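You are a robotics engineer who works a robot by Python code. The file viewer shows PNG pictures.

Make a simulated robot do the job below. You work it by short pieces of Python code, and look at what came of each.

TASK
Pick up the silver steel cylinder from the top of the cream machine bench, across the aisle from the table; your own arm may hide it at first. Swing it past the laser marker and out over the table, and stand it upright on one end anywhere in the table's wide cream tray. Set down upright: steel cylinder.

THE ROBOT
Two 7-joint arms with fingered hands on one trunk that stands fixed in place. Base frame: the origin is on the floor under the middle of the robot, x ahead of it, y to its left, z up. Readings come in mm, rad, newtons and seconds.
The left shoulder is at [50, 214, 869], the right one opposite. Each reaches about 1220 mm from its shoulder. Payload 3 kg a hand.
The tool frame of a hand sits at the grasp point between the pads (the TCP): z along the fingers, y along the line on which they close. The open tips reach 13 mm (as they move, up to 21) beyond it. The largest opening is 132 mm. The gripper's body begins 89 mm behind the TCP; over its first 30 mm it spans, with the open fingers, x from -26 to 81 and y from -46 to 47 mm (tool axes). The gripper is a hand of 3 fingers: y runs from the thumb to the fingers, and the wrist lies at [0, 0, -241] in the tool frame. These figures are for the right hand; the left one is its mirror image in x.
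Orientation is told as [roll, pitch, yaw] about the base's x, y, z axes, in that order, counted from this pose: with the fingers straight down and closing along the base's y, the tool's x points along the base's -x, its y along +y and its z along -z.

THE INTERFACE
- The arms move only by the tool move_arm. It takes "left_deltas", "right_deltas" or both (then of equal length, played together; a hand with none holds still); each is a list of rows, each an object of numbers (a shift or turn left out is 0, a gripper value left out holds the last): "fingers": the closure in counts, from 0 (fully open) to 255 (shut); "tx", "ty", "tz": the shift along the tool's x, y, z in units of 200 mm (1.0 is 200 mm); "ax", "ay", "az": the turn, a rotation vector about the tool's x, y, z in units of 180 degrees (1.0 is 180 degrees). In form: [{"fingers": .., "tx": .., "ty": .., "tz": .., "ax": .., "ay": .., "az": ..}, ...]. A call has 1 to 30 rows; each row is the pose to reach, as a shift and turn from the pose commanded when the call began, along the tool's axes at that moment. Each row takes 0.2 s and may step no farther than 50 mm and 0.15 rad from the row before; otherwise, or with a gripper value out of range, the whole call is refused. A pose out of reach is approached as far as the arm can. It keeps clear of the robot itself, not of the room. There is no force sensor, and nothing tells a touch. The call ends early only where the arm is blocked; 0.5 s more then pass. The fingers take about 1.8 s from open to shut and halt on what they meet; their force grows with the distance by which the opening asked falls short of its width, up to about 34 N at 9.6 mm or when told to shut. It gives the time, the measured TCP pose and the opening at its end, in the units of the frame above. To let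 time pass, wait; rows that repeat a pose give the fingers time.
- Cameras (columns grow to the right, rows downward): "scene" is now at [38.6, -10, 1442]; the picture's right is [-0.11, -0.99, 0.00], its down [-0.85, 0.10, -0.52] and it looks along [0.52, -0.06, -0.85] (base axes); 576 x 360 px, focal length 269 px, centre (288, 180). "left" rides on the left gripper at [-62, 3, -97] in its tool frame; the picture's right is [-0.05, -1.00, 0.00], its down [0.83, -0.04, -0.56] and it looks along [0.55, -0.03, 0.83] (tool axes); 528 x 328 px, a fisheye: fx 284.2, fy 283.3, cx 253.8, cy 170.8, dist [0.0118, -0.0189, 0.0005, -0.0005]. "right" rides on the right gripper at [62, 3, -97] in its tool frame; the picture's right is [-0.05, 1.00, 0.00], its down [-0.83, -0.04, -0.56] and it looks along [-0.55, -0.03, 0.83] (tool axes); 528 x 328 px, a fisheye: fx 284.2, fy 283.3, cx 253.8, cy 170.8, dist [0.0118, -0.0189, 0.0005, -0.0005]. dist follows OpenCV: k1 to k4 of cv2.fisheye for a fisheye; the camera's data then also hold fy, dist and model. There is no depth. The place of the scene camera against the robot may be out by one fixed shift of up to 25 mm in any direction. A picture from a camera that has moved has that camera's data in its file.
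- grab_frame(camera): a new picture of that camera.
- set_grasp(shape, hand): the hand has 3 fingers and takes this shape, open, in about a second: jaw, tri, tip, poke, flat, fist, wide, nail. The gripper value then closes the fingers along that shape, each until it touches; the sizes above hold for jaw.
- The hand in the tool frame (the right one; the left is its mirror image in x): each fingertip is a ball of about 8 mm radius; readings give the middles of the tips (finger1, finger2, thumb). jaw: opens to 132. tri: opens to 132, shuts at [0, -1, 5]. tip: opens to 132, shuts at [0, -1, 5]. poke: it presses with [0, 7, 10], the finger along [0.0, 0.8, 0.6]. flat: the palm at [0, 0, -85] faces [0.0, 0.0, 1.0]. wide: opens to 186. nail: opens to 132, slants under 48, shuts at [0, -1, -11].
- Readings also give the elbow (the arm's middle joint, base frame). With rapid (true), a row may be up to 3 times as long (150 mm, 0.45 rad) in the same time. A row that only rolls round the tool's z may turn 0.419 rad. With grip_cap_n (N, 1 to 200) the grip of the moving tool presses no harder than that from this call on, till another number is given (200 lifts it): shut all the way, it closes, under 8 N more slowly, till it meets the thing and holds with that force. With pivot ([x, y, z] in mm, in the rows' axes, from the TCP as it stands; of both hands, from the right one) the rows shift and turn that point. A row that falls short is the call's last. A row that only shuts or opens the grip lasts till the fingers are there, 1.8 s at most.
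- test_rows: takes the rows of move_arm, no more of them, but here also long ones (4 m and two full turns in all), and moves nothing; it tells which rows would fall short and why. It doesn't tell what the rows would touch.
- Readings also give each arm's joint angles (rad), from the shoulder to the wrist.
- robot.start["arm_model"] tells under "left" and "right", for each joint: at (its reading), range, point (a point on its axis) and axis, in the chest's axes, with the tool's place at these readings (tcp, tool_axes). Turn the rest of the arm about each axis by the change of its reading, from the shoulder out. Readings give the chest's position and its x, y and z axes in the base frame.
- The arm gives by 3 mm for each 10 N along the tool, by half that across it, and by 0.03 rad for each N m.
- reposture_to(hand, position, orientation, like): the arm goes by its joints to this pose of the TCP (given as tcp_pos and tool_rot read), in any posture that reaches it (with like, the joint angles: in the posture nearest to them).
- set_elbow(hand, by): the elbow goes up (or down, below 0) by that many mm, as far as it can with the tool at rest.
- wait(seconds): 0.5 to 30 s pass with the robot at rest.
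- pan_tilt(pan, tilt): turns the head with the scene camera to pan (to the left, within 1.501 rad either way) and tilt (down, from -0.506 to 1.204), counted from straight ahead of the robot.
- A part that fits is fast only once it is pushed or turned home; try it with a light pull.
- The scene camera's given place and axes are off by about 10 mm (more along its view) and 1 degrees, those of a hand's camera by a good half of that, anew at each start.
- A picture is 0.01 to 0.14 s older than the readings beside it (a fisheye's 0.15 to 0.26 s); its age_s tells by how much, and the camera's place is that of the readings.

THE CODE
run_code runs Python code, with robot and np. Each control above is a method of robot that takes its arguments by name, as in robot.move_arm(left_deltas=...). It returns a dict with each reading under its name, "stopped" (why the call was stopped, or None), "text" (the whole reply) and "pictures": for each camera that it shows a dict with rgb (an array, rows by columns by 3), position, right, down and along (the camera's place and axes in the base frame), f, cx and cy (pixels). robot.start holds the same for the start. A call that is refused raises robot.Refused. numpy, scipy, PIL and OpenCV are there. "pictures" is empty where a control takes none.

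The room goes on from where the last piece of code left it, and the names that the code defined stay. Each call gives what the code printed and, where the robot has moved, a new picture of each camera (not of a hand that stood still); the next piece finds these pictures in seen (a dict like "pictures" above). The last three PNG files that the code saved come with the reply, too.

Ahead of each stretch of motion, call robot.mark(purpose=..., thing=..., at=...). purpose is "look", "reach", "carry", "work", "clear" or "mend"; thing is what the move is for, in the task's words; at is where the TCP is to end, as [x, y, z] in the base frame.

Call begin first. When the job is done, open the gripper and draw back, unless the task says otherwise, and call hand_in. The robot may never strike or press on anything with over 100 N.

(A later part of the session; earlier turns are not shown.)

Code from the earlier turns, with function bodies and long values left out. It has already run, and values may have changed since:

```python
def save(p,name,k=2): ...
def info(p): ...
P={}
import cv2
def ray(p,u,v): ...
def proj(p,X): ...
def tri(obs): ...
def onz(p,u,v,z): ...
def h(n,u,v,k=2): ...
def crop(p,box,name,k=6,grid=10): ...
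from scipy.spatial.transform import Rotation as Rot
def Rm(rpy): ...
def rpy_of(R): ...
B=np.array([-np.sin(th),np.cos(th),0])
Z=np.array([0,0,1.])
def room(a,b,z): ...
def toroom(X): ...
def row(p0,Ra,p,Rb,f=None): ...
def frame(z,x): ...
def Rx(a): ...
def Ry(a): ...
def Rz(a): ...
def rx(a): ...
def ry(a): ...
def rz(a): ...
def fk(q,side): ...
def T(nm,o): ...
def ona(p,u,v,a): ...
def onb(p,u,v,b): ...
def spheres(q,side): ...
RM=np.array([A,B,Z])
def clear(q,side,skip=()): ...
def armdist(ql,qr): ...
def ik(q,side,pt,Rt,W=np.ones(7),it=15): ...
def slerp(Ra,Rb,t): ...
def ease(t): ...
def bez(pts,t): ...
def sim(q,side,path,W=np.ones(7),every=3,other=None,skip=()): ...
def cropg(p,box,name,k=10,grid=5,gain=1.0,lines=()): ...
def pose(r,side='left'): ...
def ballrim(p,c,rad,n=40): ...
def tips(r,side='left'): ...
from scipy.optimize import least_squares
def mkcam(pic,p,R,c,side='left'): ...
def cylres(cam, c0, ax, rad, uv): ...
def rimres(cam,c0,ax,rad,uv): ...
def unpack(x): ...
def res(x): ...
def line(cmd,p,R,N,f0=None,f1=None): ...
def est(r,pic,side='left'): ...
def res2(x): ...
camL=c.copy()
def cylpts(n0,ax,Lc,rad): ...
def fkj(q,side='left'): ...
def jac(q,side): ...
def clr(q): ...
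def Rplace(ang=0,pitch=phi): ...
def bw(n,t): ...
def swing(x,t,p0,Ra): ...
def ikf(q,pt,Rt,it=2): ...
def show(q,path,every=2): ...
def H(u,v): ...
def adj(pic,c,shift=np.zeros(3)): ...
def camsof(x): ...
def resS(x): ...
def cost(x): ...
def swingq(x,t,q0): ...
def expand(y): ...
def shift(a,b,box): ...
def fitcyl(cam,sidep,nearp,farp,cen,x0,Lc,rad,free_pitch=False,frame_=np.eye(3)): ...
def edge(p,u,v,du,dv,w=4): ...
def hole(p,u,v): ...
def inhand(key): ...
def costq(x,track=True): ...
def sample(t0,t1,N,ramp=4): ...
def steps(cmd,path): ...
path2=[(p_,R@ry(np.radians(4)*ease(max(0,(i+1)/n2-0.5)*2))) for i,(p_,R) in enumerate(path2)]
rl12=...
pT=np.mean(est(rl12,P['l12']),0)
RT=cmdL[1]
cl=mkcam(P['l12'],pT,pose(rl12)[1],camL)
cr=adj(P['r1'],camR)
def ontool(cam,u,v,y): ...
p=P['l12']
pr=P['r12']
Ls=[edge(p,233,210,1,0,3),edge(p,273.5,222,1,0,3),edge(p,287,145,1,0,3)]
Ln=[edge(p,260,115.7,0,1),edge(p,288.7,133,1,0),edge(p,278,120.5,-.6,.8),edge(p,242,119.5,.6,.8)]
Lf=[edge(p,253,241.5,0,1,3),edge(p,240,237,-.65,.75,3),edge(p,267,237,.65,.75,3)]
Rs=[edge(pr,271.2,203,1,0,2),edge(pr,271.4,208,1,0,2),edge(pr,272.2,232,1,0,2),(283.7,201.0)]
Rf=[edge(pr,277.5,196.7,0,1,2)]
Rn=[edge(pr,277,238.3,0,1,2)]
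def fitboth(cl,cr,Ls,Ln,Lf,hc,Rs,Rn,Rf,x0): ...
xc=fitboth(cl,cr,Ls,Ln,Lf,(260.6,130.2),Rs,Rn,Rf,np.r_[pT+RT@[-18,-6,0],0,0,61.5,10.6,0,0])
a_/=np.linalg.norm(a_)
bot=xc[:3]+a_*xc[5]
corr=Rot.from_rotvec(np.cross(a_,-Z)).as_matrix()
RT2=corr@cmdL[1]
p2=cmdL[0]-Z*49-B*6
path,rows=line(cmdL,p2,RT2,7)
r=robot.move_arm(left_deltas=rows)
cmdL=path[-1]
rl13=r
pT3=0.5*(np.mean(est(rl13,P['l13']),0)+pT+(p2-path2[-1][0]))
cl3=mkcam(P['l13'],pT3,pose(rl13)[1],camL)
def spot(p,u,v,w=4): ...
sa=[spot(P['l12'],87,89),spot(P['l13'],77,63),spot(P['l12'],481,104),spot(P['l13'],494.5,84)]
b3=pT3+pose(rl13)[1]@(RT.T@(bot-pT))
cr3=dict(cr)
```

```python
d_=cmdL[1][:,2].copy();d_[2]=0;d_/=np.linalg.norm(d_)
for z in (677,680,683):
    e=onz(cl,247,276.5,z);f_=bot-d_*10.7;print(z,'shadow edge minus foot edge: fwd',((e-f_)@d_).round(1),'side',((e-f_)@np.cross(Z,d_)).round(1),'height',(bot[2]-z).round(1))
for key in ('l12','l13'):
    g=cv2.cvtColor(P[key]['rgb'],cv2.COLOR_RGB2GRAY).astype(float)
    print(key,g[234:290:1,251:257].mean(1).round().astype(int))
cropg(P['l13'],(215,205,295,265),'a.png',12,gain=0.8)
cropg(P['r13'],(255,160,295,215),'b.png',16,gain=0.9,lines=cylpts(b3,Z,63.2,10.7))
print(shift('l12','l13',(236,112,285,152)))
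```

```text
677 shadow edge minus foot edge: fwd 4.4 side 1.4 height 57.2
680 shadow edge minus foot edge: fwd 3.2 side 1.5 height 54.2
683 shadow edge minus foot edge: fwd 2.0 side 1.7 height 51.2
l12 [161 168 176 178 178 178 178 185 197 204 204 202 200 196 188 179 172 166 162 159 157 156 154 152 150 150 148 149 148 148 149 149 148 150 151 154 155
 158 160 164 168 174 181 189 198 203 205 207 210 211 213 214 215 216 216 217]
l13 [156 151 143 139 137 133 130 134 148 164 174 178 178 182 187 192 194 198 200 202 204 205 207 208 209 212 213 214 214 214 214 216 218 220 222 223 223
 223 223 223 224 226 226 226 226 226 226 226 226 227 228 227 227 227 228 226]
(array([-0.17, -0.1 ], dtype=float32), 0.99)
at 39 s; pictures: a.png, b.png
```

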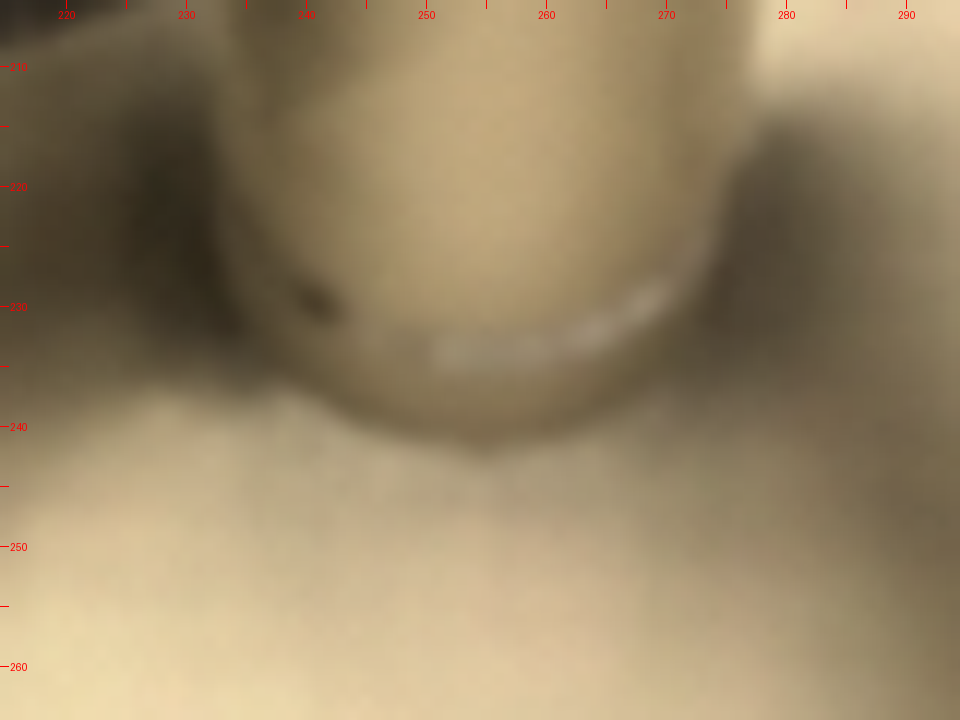

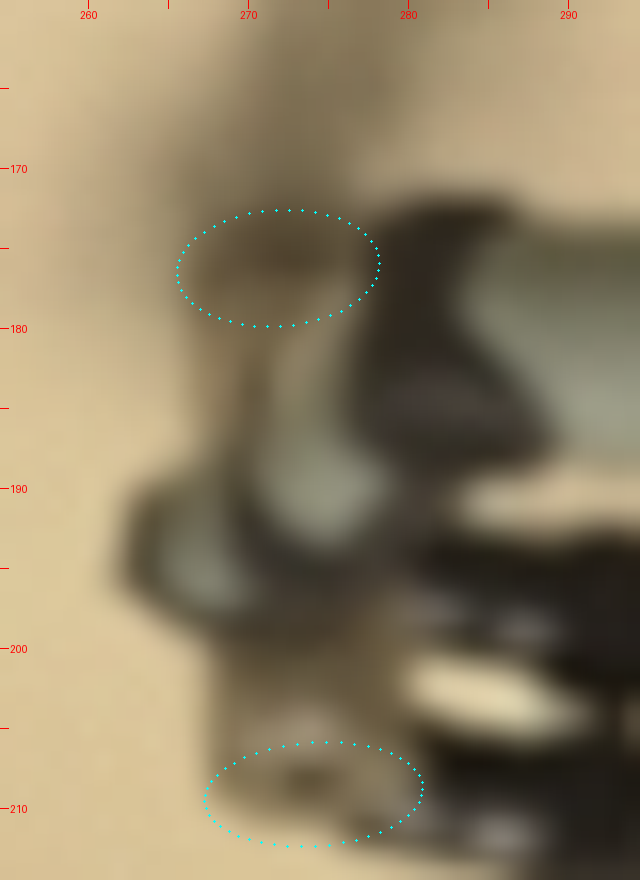

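```python
path,rows=line(cmdL,cmdL[0]-Z*3,cmdL[1],3)
r=robot.move_arm(left_deltas=rows);cmdL=path[-1]
print(r['stopped']);print(r['text'][:330]);rl14=r;print(cmdL[0],rpy_of(cmdL[1]))
P['l14']=robot.grab_frame(camera='left')['pictures']['left'];P['r14']=robot.grab_frame(camera='right')['pictures']['right']
print([np.round(x-cmdL[0],1).tolist() for x in est(r,P['l14'])])
print('cyl top in hand',shift('l13','l14',(236,112,285,152)),'foot',edge(P['l14'],255,241.5,0,1,3),edge(P['l13'],255,241.5,0,1,3))
print('screws',np.round([spot(P['l14'],77,62),spot(P['l14'],495.5,83)],2),np.round([sa[1],sa[3]],2))
print('shadow edge',edge(P['l13'],228,237,0,1),edge(P['l14'],228,235.5,0,1))
print('right view: palm',shift('r13','r14',(325,170,360,200)),'tip',shift('r13','r14',(260,186,282,213)))
cropg(P['l14'],(215,205,295,265),'a.png',12,gain=0.8);cropg(P['r14'],(250,140,410,230),'b.png',8,gain=0.8)
```

```text
None
time_s: 40.0
left_tcp_pos: [572.5, -678.1, 727.9]
left_tool_rot: [0.04, -1.361, -1.075]
left_grip_width: 17.0
left_shape: jaw
left_fingertips: [[-11.5, 11.1, 4.6], [12.4, 10.1, 5.4], [-0.2, -22.9, 4.2]]
left_joint angles: [-1.094, 0.581, 0.035, 0.11, -0.031, -0.134, 1.602]
left_elbow: [321.7, -257.3, 920.9]
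right_tcp_pos: [268.8
[ 574.312722   -677.03049119  724.40190204] [ 0.06909802 -1.35268727 -1.10586823]
[[-1.8, -1.1, 3.5], [-0.2, -1.8, 5.4], [-1.3, 1.1, 4.7]]
cyl top in hand (array([-0.01, -0.57], dtype=float32), 0.998) foot (np.float64(255.0), np.float64(242.5)) (np.float64(255.0), np.float64(242.5))
screws [[ 77.1   63.57]
 [494.37  84.57]] [[ 77.57  63.3 ]
 [495.14  84.11]]
shadow edge (np.float64(228.0), np.float64(237.3)) (np.float64(228.0), np.float64(237.3))
right view: palm (array([-0.22, -0.51], dtype=float32), 0.973) tip (array([-0.03,  0.06], dtype=float32), 0.997)
at 40 s; pictures: scene, a.png, b.png
```

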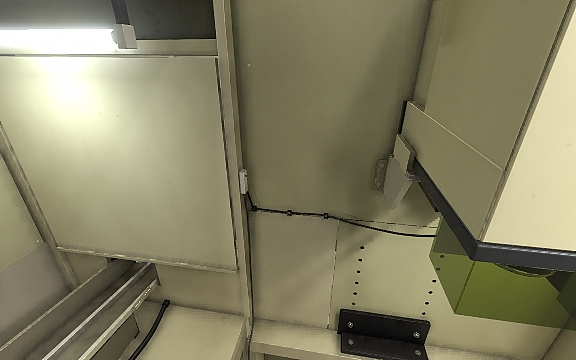

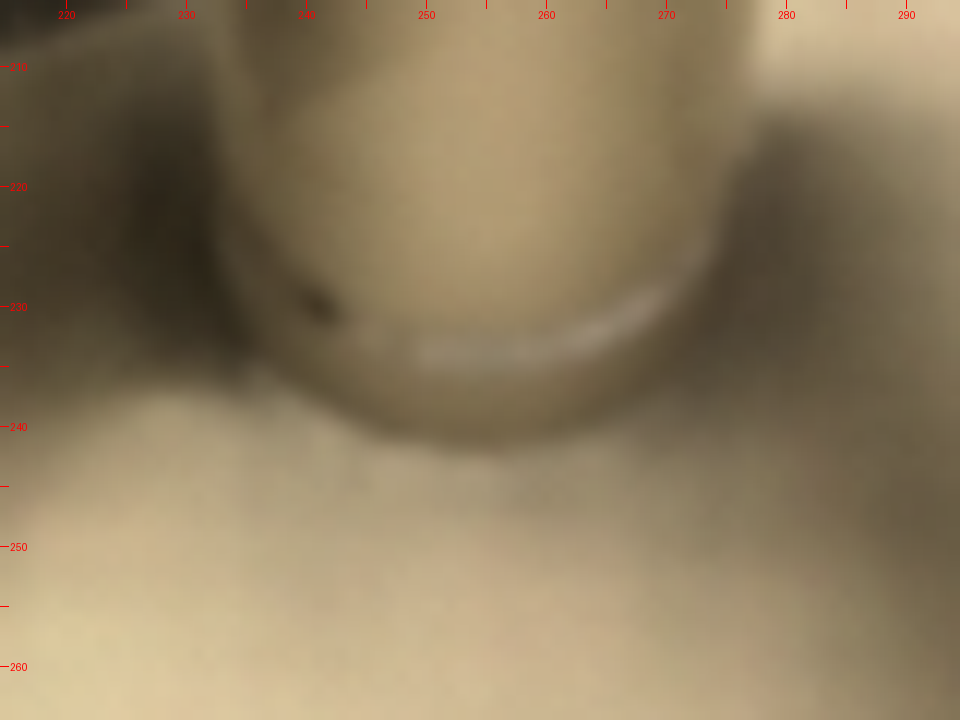

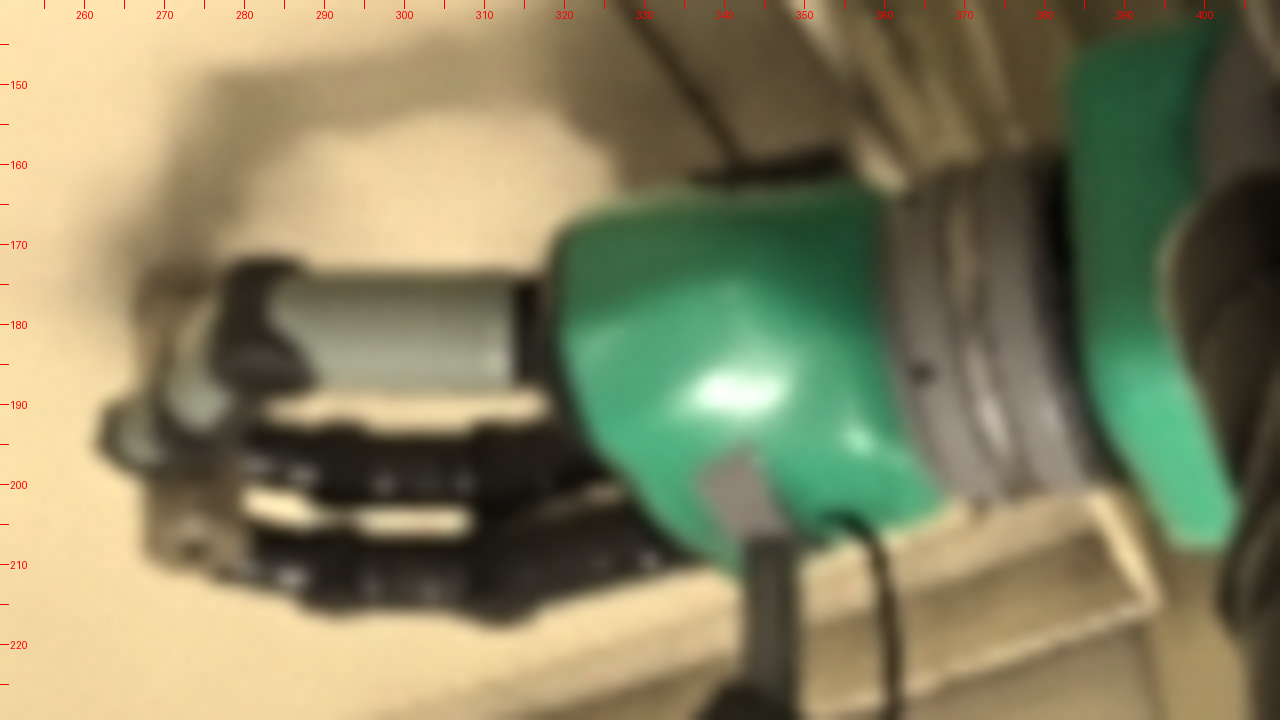

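```python
p1=cmdL[0]+Z*3.3
rows=[row(cmdL[0],cmdL[1],cmdL[0]+Z*2,cmdL[1]),row(cmdL[0],cmdL[1],p1,cmdL[1]),row(cmdL[0],cmdL[1],p1,cmdL[1])]+[row(cmdL[0],cmdL[1],p1,cmdL[1],f=f) for f in (222,208,192,170,145,125)]
robot.mark(purpose="clear",thing="steel cylinder",at=p1.round().tolist())
r=robot.move_arm(left_deltas=rows,grip_cap_n=3);cmdL=(p1,cmdL[1])
print(r['stopped']);print(r['text'][:330]);rl15=r
P['l15']=robot.grab_frame(camera='left')['pictures']['left'];P['r15']=robot.grab_frame(camera='right')['pictures']['right']
cropg(P['l15'],(160,100,360,290),'a.png',5,gain=0.8);cropg(P['r15'],(250,140,410,230),'b.png',8,gain=0.8)
```

```text
None
time_s: 43.4
left_tcp_pos: [572.6, -678.0, 727.1]
left_tool_rot: [0.043, -1.355, -1.078]
left_grip_width: 65.8
left_shape: jaw
left_fingertips: [[-11.6, 41.1, 5.0], [12.4, 41.3, 4.7], [-0.3, -42.1, 4.2]]
left_joint angles: [-1.094, 0.581, 0.035, 0.11, -0.031, -0.133, 1.6]
left_elbow: [321.7, -257.3, 920.9]
right_tcp_pos: [268.9,
at 43 s; pictures: scene, left, a.png, b.png
```

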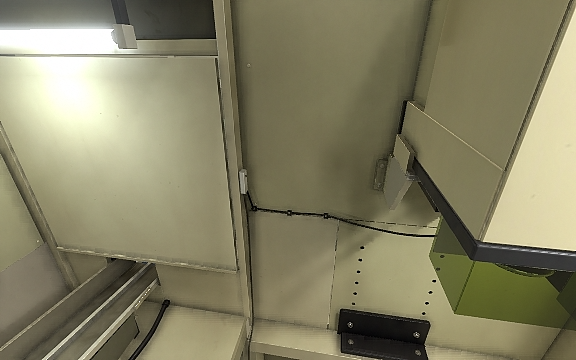

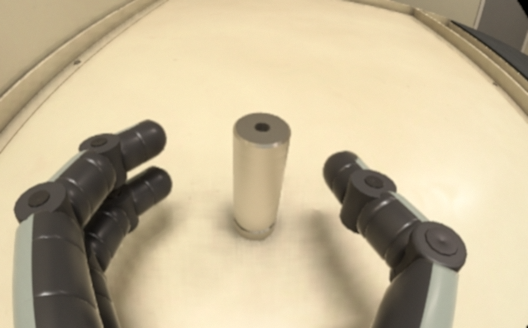

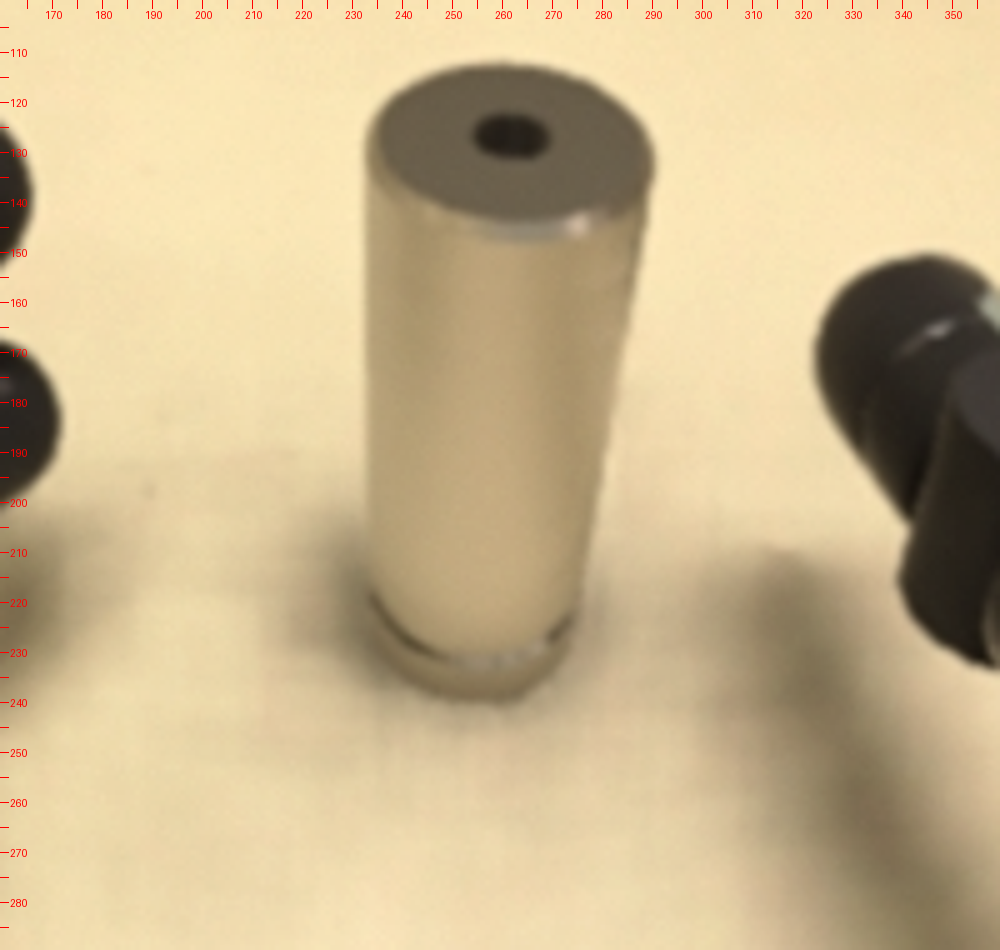

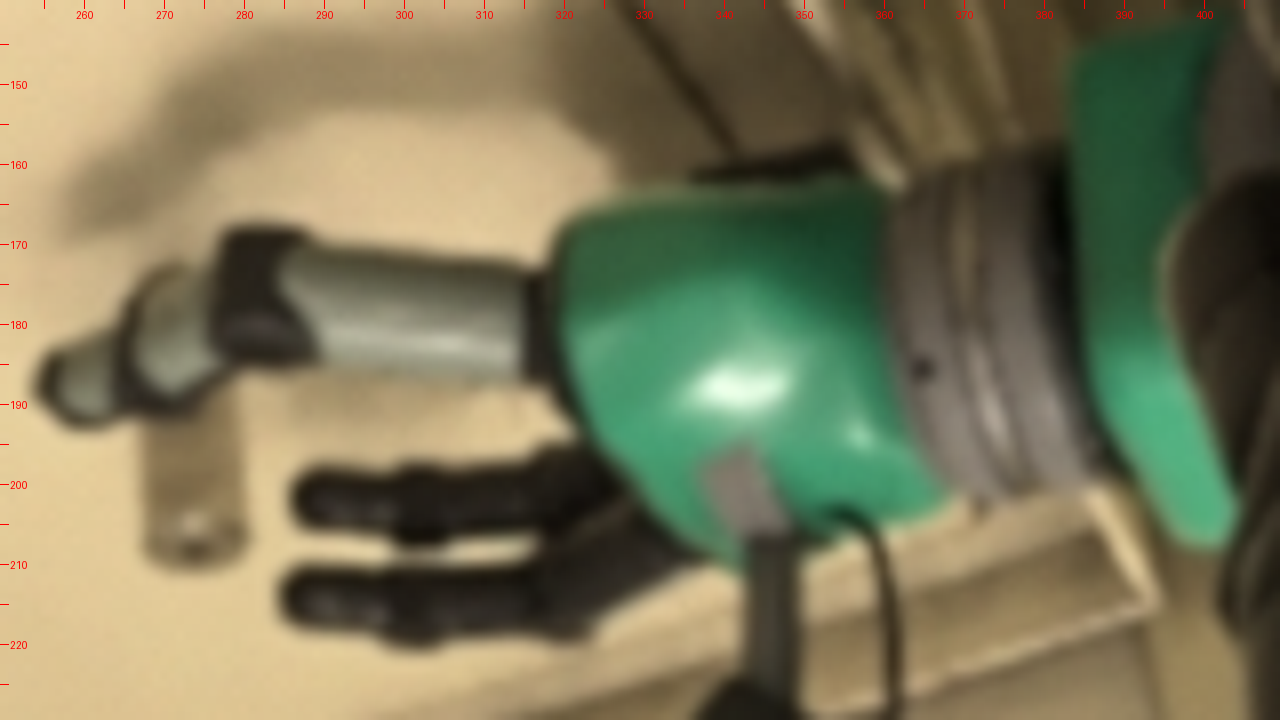

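```python
pOut=cmdL[0]-cmdL[1][:,2]*105+Z*65
N=9
path=[(bez([cmdL[0],cmdL[0]-cmdL[1][:,2]*30+Z*40,pOut],ease((i+1)/N)),cmdL[1]) for i in range(N)]
qq=show(np.array(rl15['left_joint angles']),path,2)
rows=[row(cmdL[0],cmdL[1],p_,R,f=int(125*max(0,1-(i+1)/7))) for i,(p_,R) in enumerate(path)]
c_,_=clr(qq)
if min(c_[0],c_[1],c_[-1])>45 and 'every row is in reach' in robot.test_rows(left_deltas=rows)['text']:
    robot.mark(purpose="clear",thing="steel cylinder",at=pOut.round().tolist())
    r=robot.move_arm(left_deltas=rows);cmdL=path[-1]
    print(r['stopped']);print(r['text'][:330])
    P['r16']=robot.grab_frame(camera='right')['pictures']['right'];P['l16']=robot.grab_frame(camera='left')['pictures']['left']
    c16=dict(cr);c16['rgb']=P['r16']['rgb']
    cropg(c16,(220,120,380,240),'b.png',6,gain=0.9,lines=cylpts(b3,Z,63.2,10.7))
```

```text
0 [ 201. -863.  731.] z [ 0.06 -0.97 -0.22] [-1.09  0.57  0.04  0.12 -0.04 -0.14  1.6 ] top 1048 sv0.083 [('table', -31), ('R', 67), ('fixture', 172)] sh 190
2 [ 200. -847.  751.] z [ 0.06 -0.97 -0.22] [-1.1   0.53  0.04  0.18 -0.04 -0.17  1.59] top 1055 sv0.092 [('table', -10), ('R', 66), ('fixture', 171)] sh 172
4 [ 198. -816.  780.] z [ 0.06 -0.97 -0.22] [-1.11  0.48  0.05  0.25 -0.04 -0.22  1.57] top 1097 sv0.102 [('table', 18), ('R', 66), ('shield', 150)] sh 150
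6 [ 196. -780.  805.] z [ 0.06 -0.97 -0.22] [-1.11  0.43  0.06  0.32 -0.05 -0.26  1.55] top 1136 sv0.111 [('table', 42), ('R', 71), ('shield', 136)] sh 136
8 [ 195. -762.  815.] z [ 0.06 -0.97 -0.22] [-1.1   0.41  0.06  0.35 -0.05 -0.28  1.54] top 1152 sv0.115 [('table', 53), ('R', 76), ('shield', 131)] sh 131
None
time_s: 45.7
left_tcp_pos: [520.5, -588.8, 814.6]
left_tool_rot: [0.043, -1.357, -1.077]
left_grip_width: 131.6
left_shape: jaw
left_fingertips: [[-12.2, 74.2, 5.1], [11.7, 73.5, 6.0], [0.1, -75.6, 4.3]]
left_joint angles: [-1.084, 0.408, 0.038, 0.349, -0.023, -0.278, 1.546]
left_elbow: [302.6, -220.6, 1080.7]
right_tcp_pos: [26
at 46 s; pictures: scene, left, b.png
```

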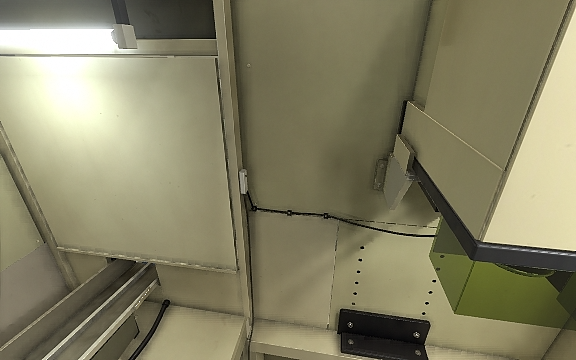

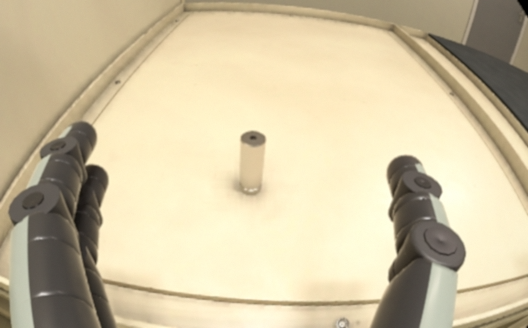

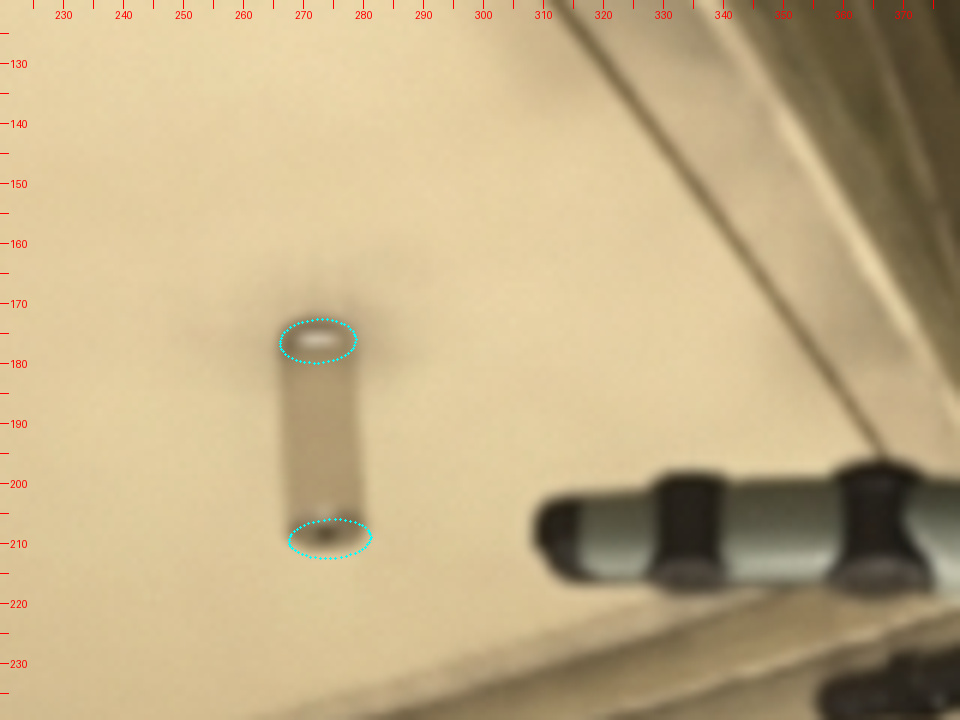

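Request:
hand_in()

```text
Handed in.
```

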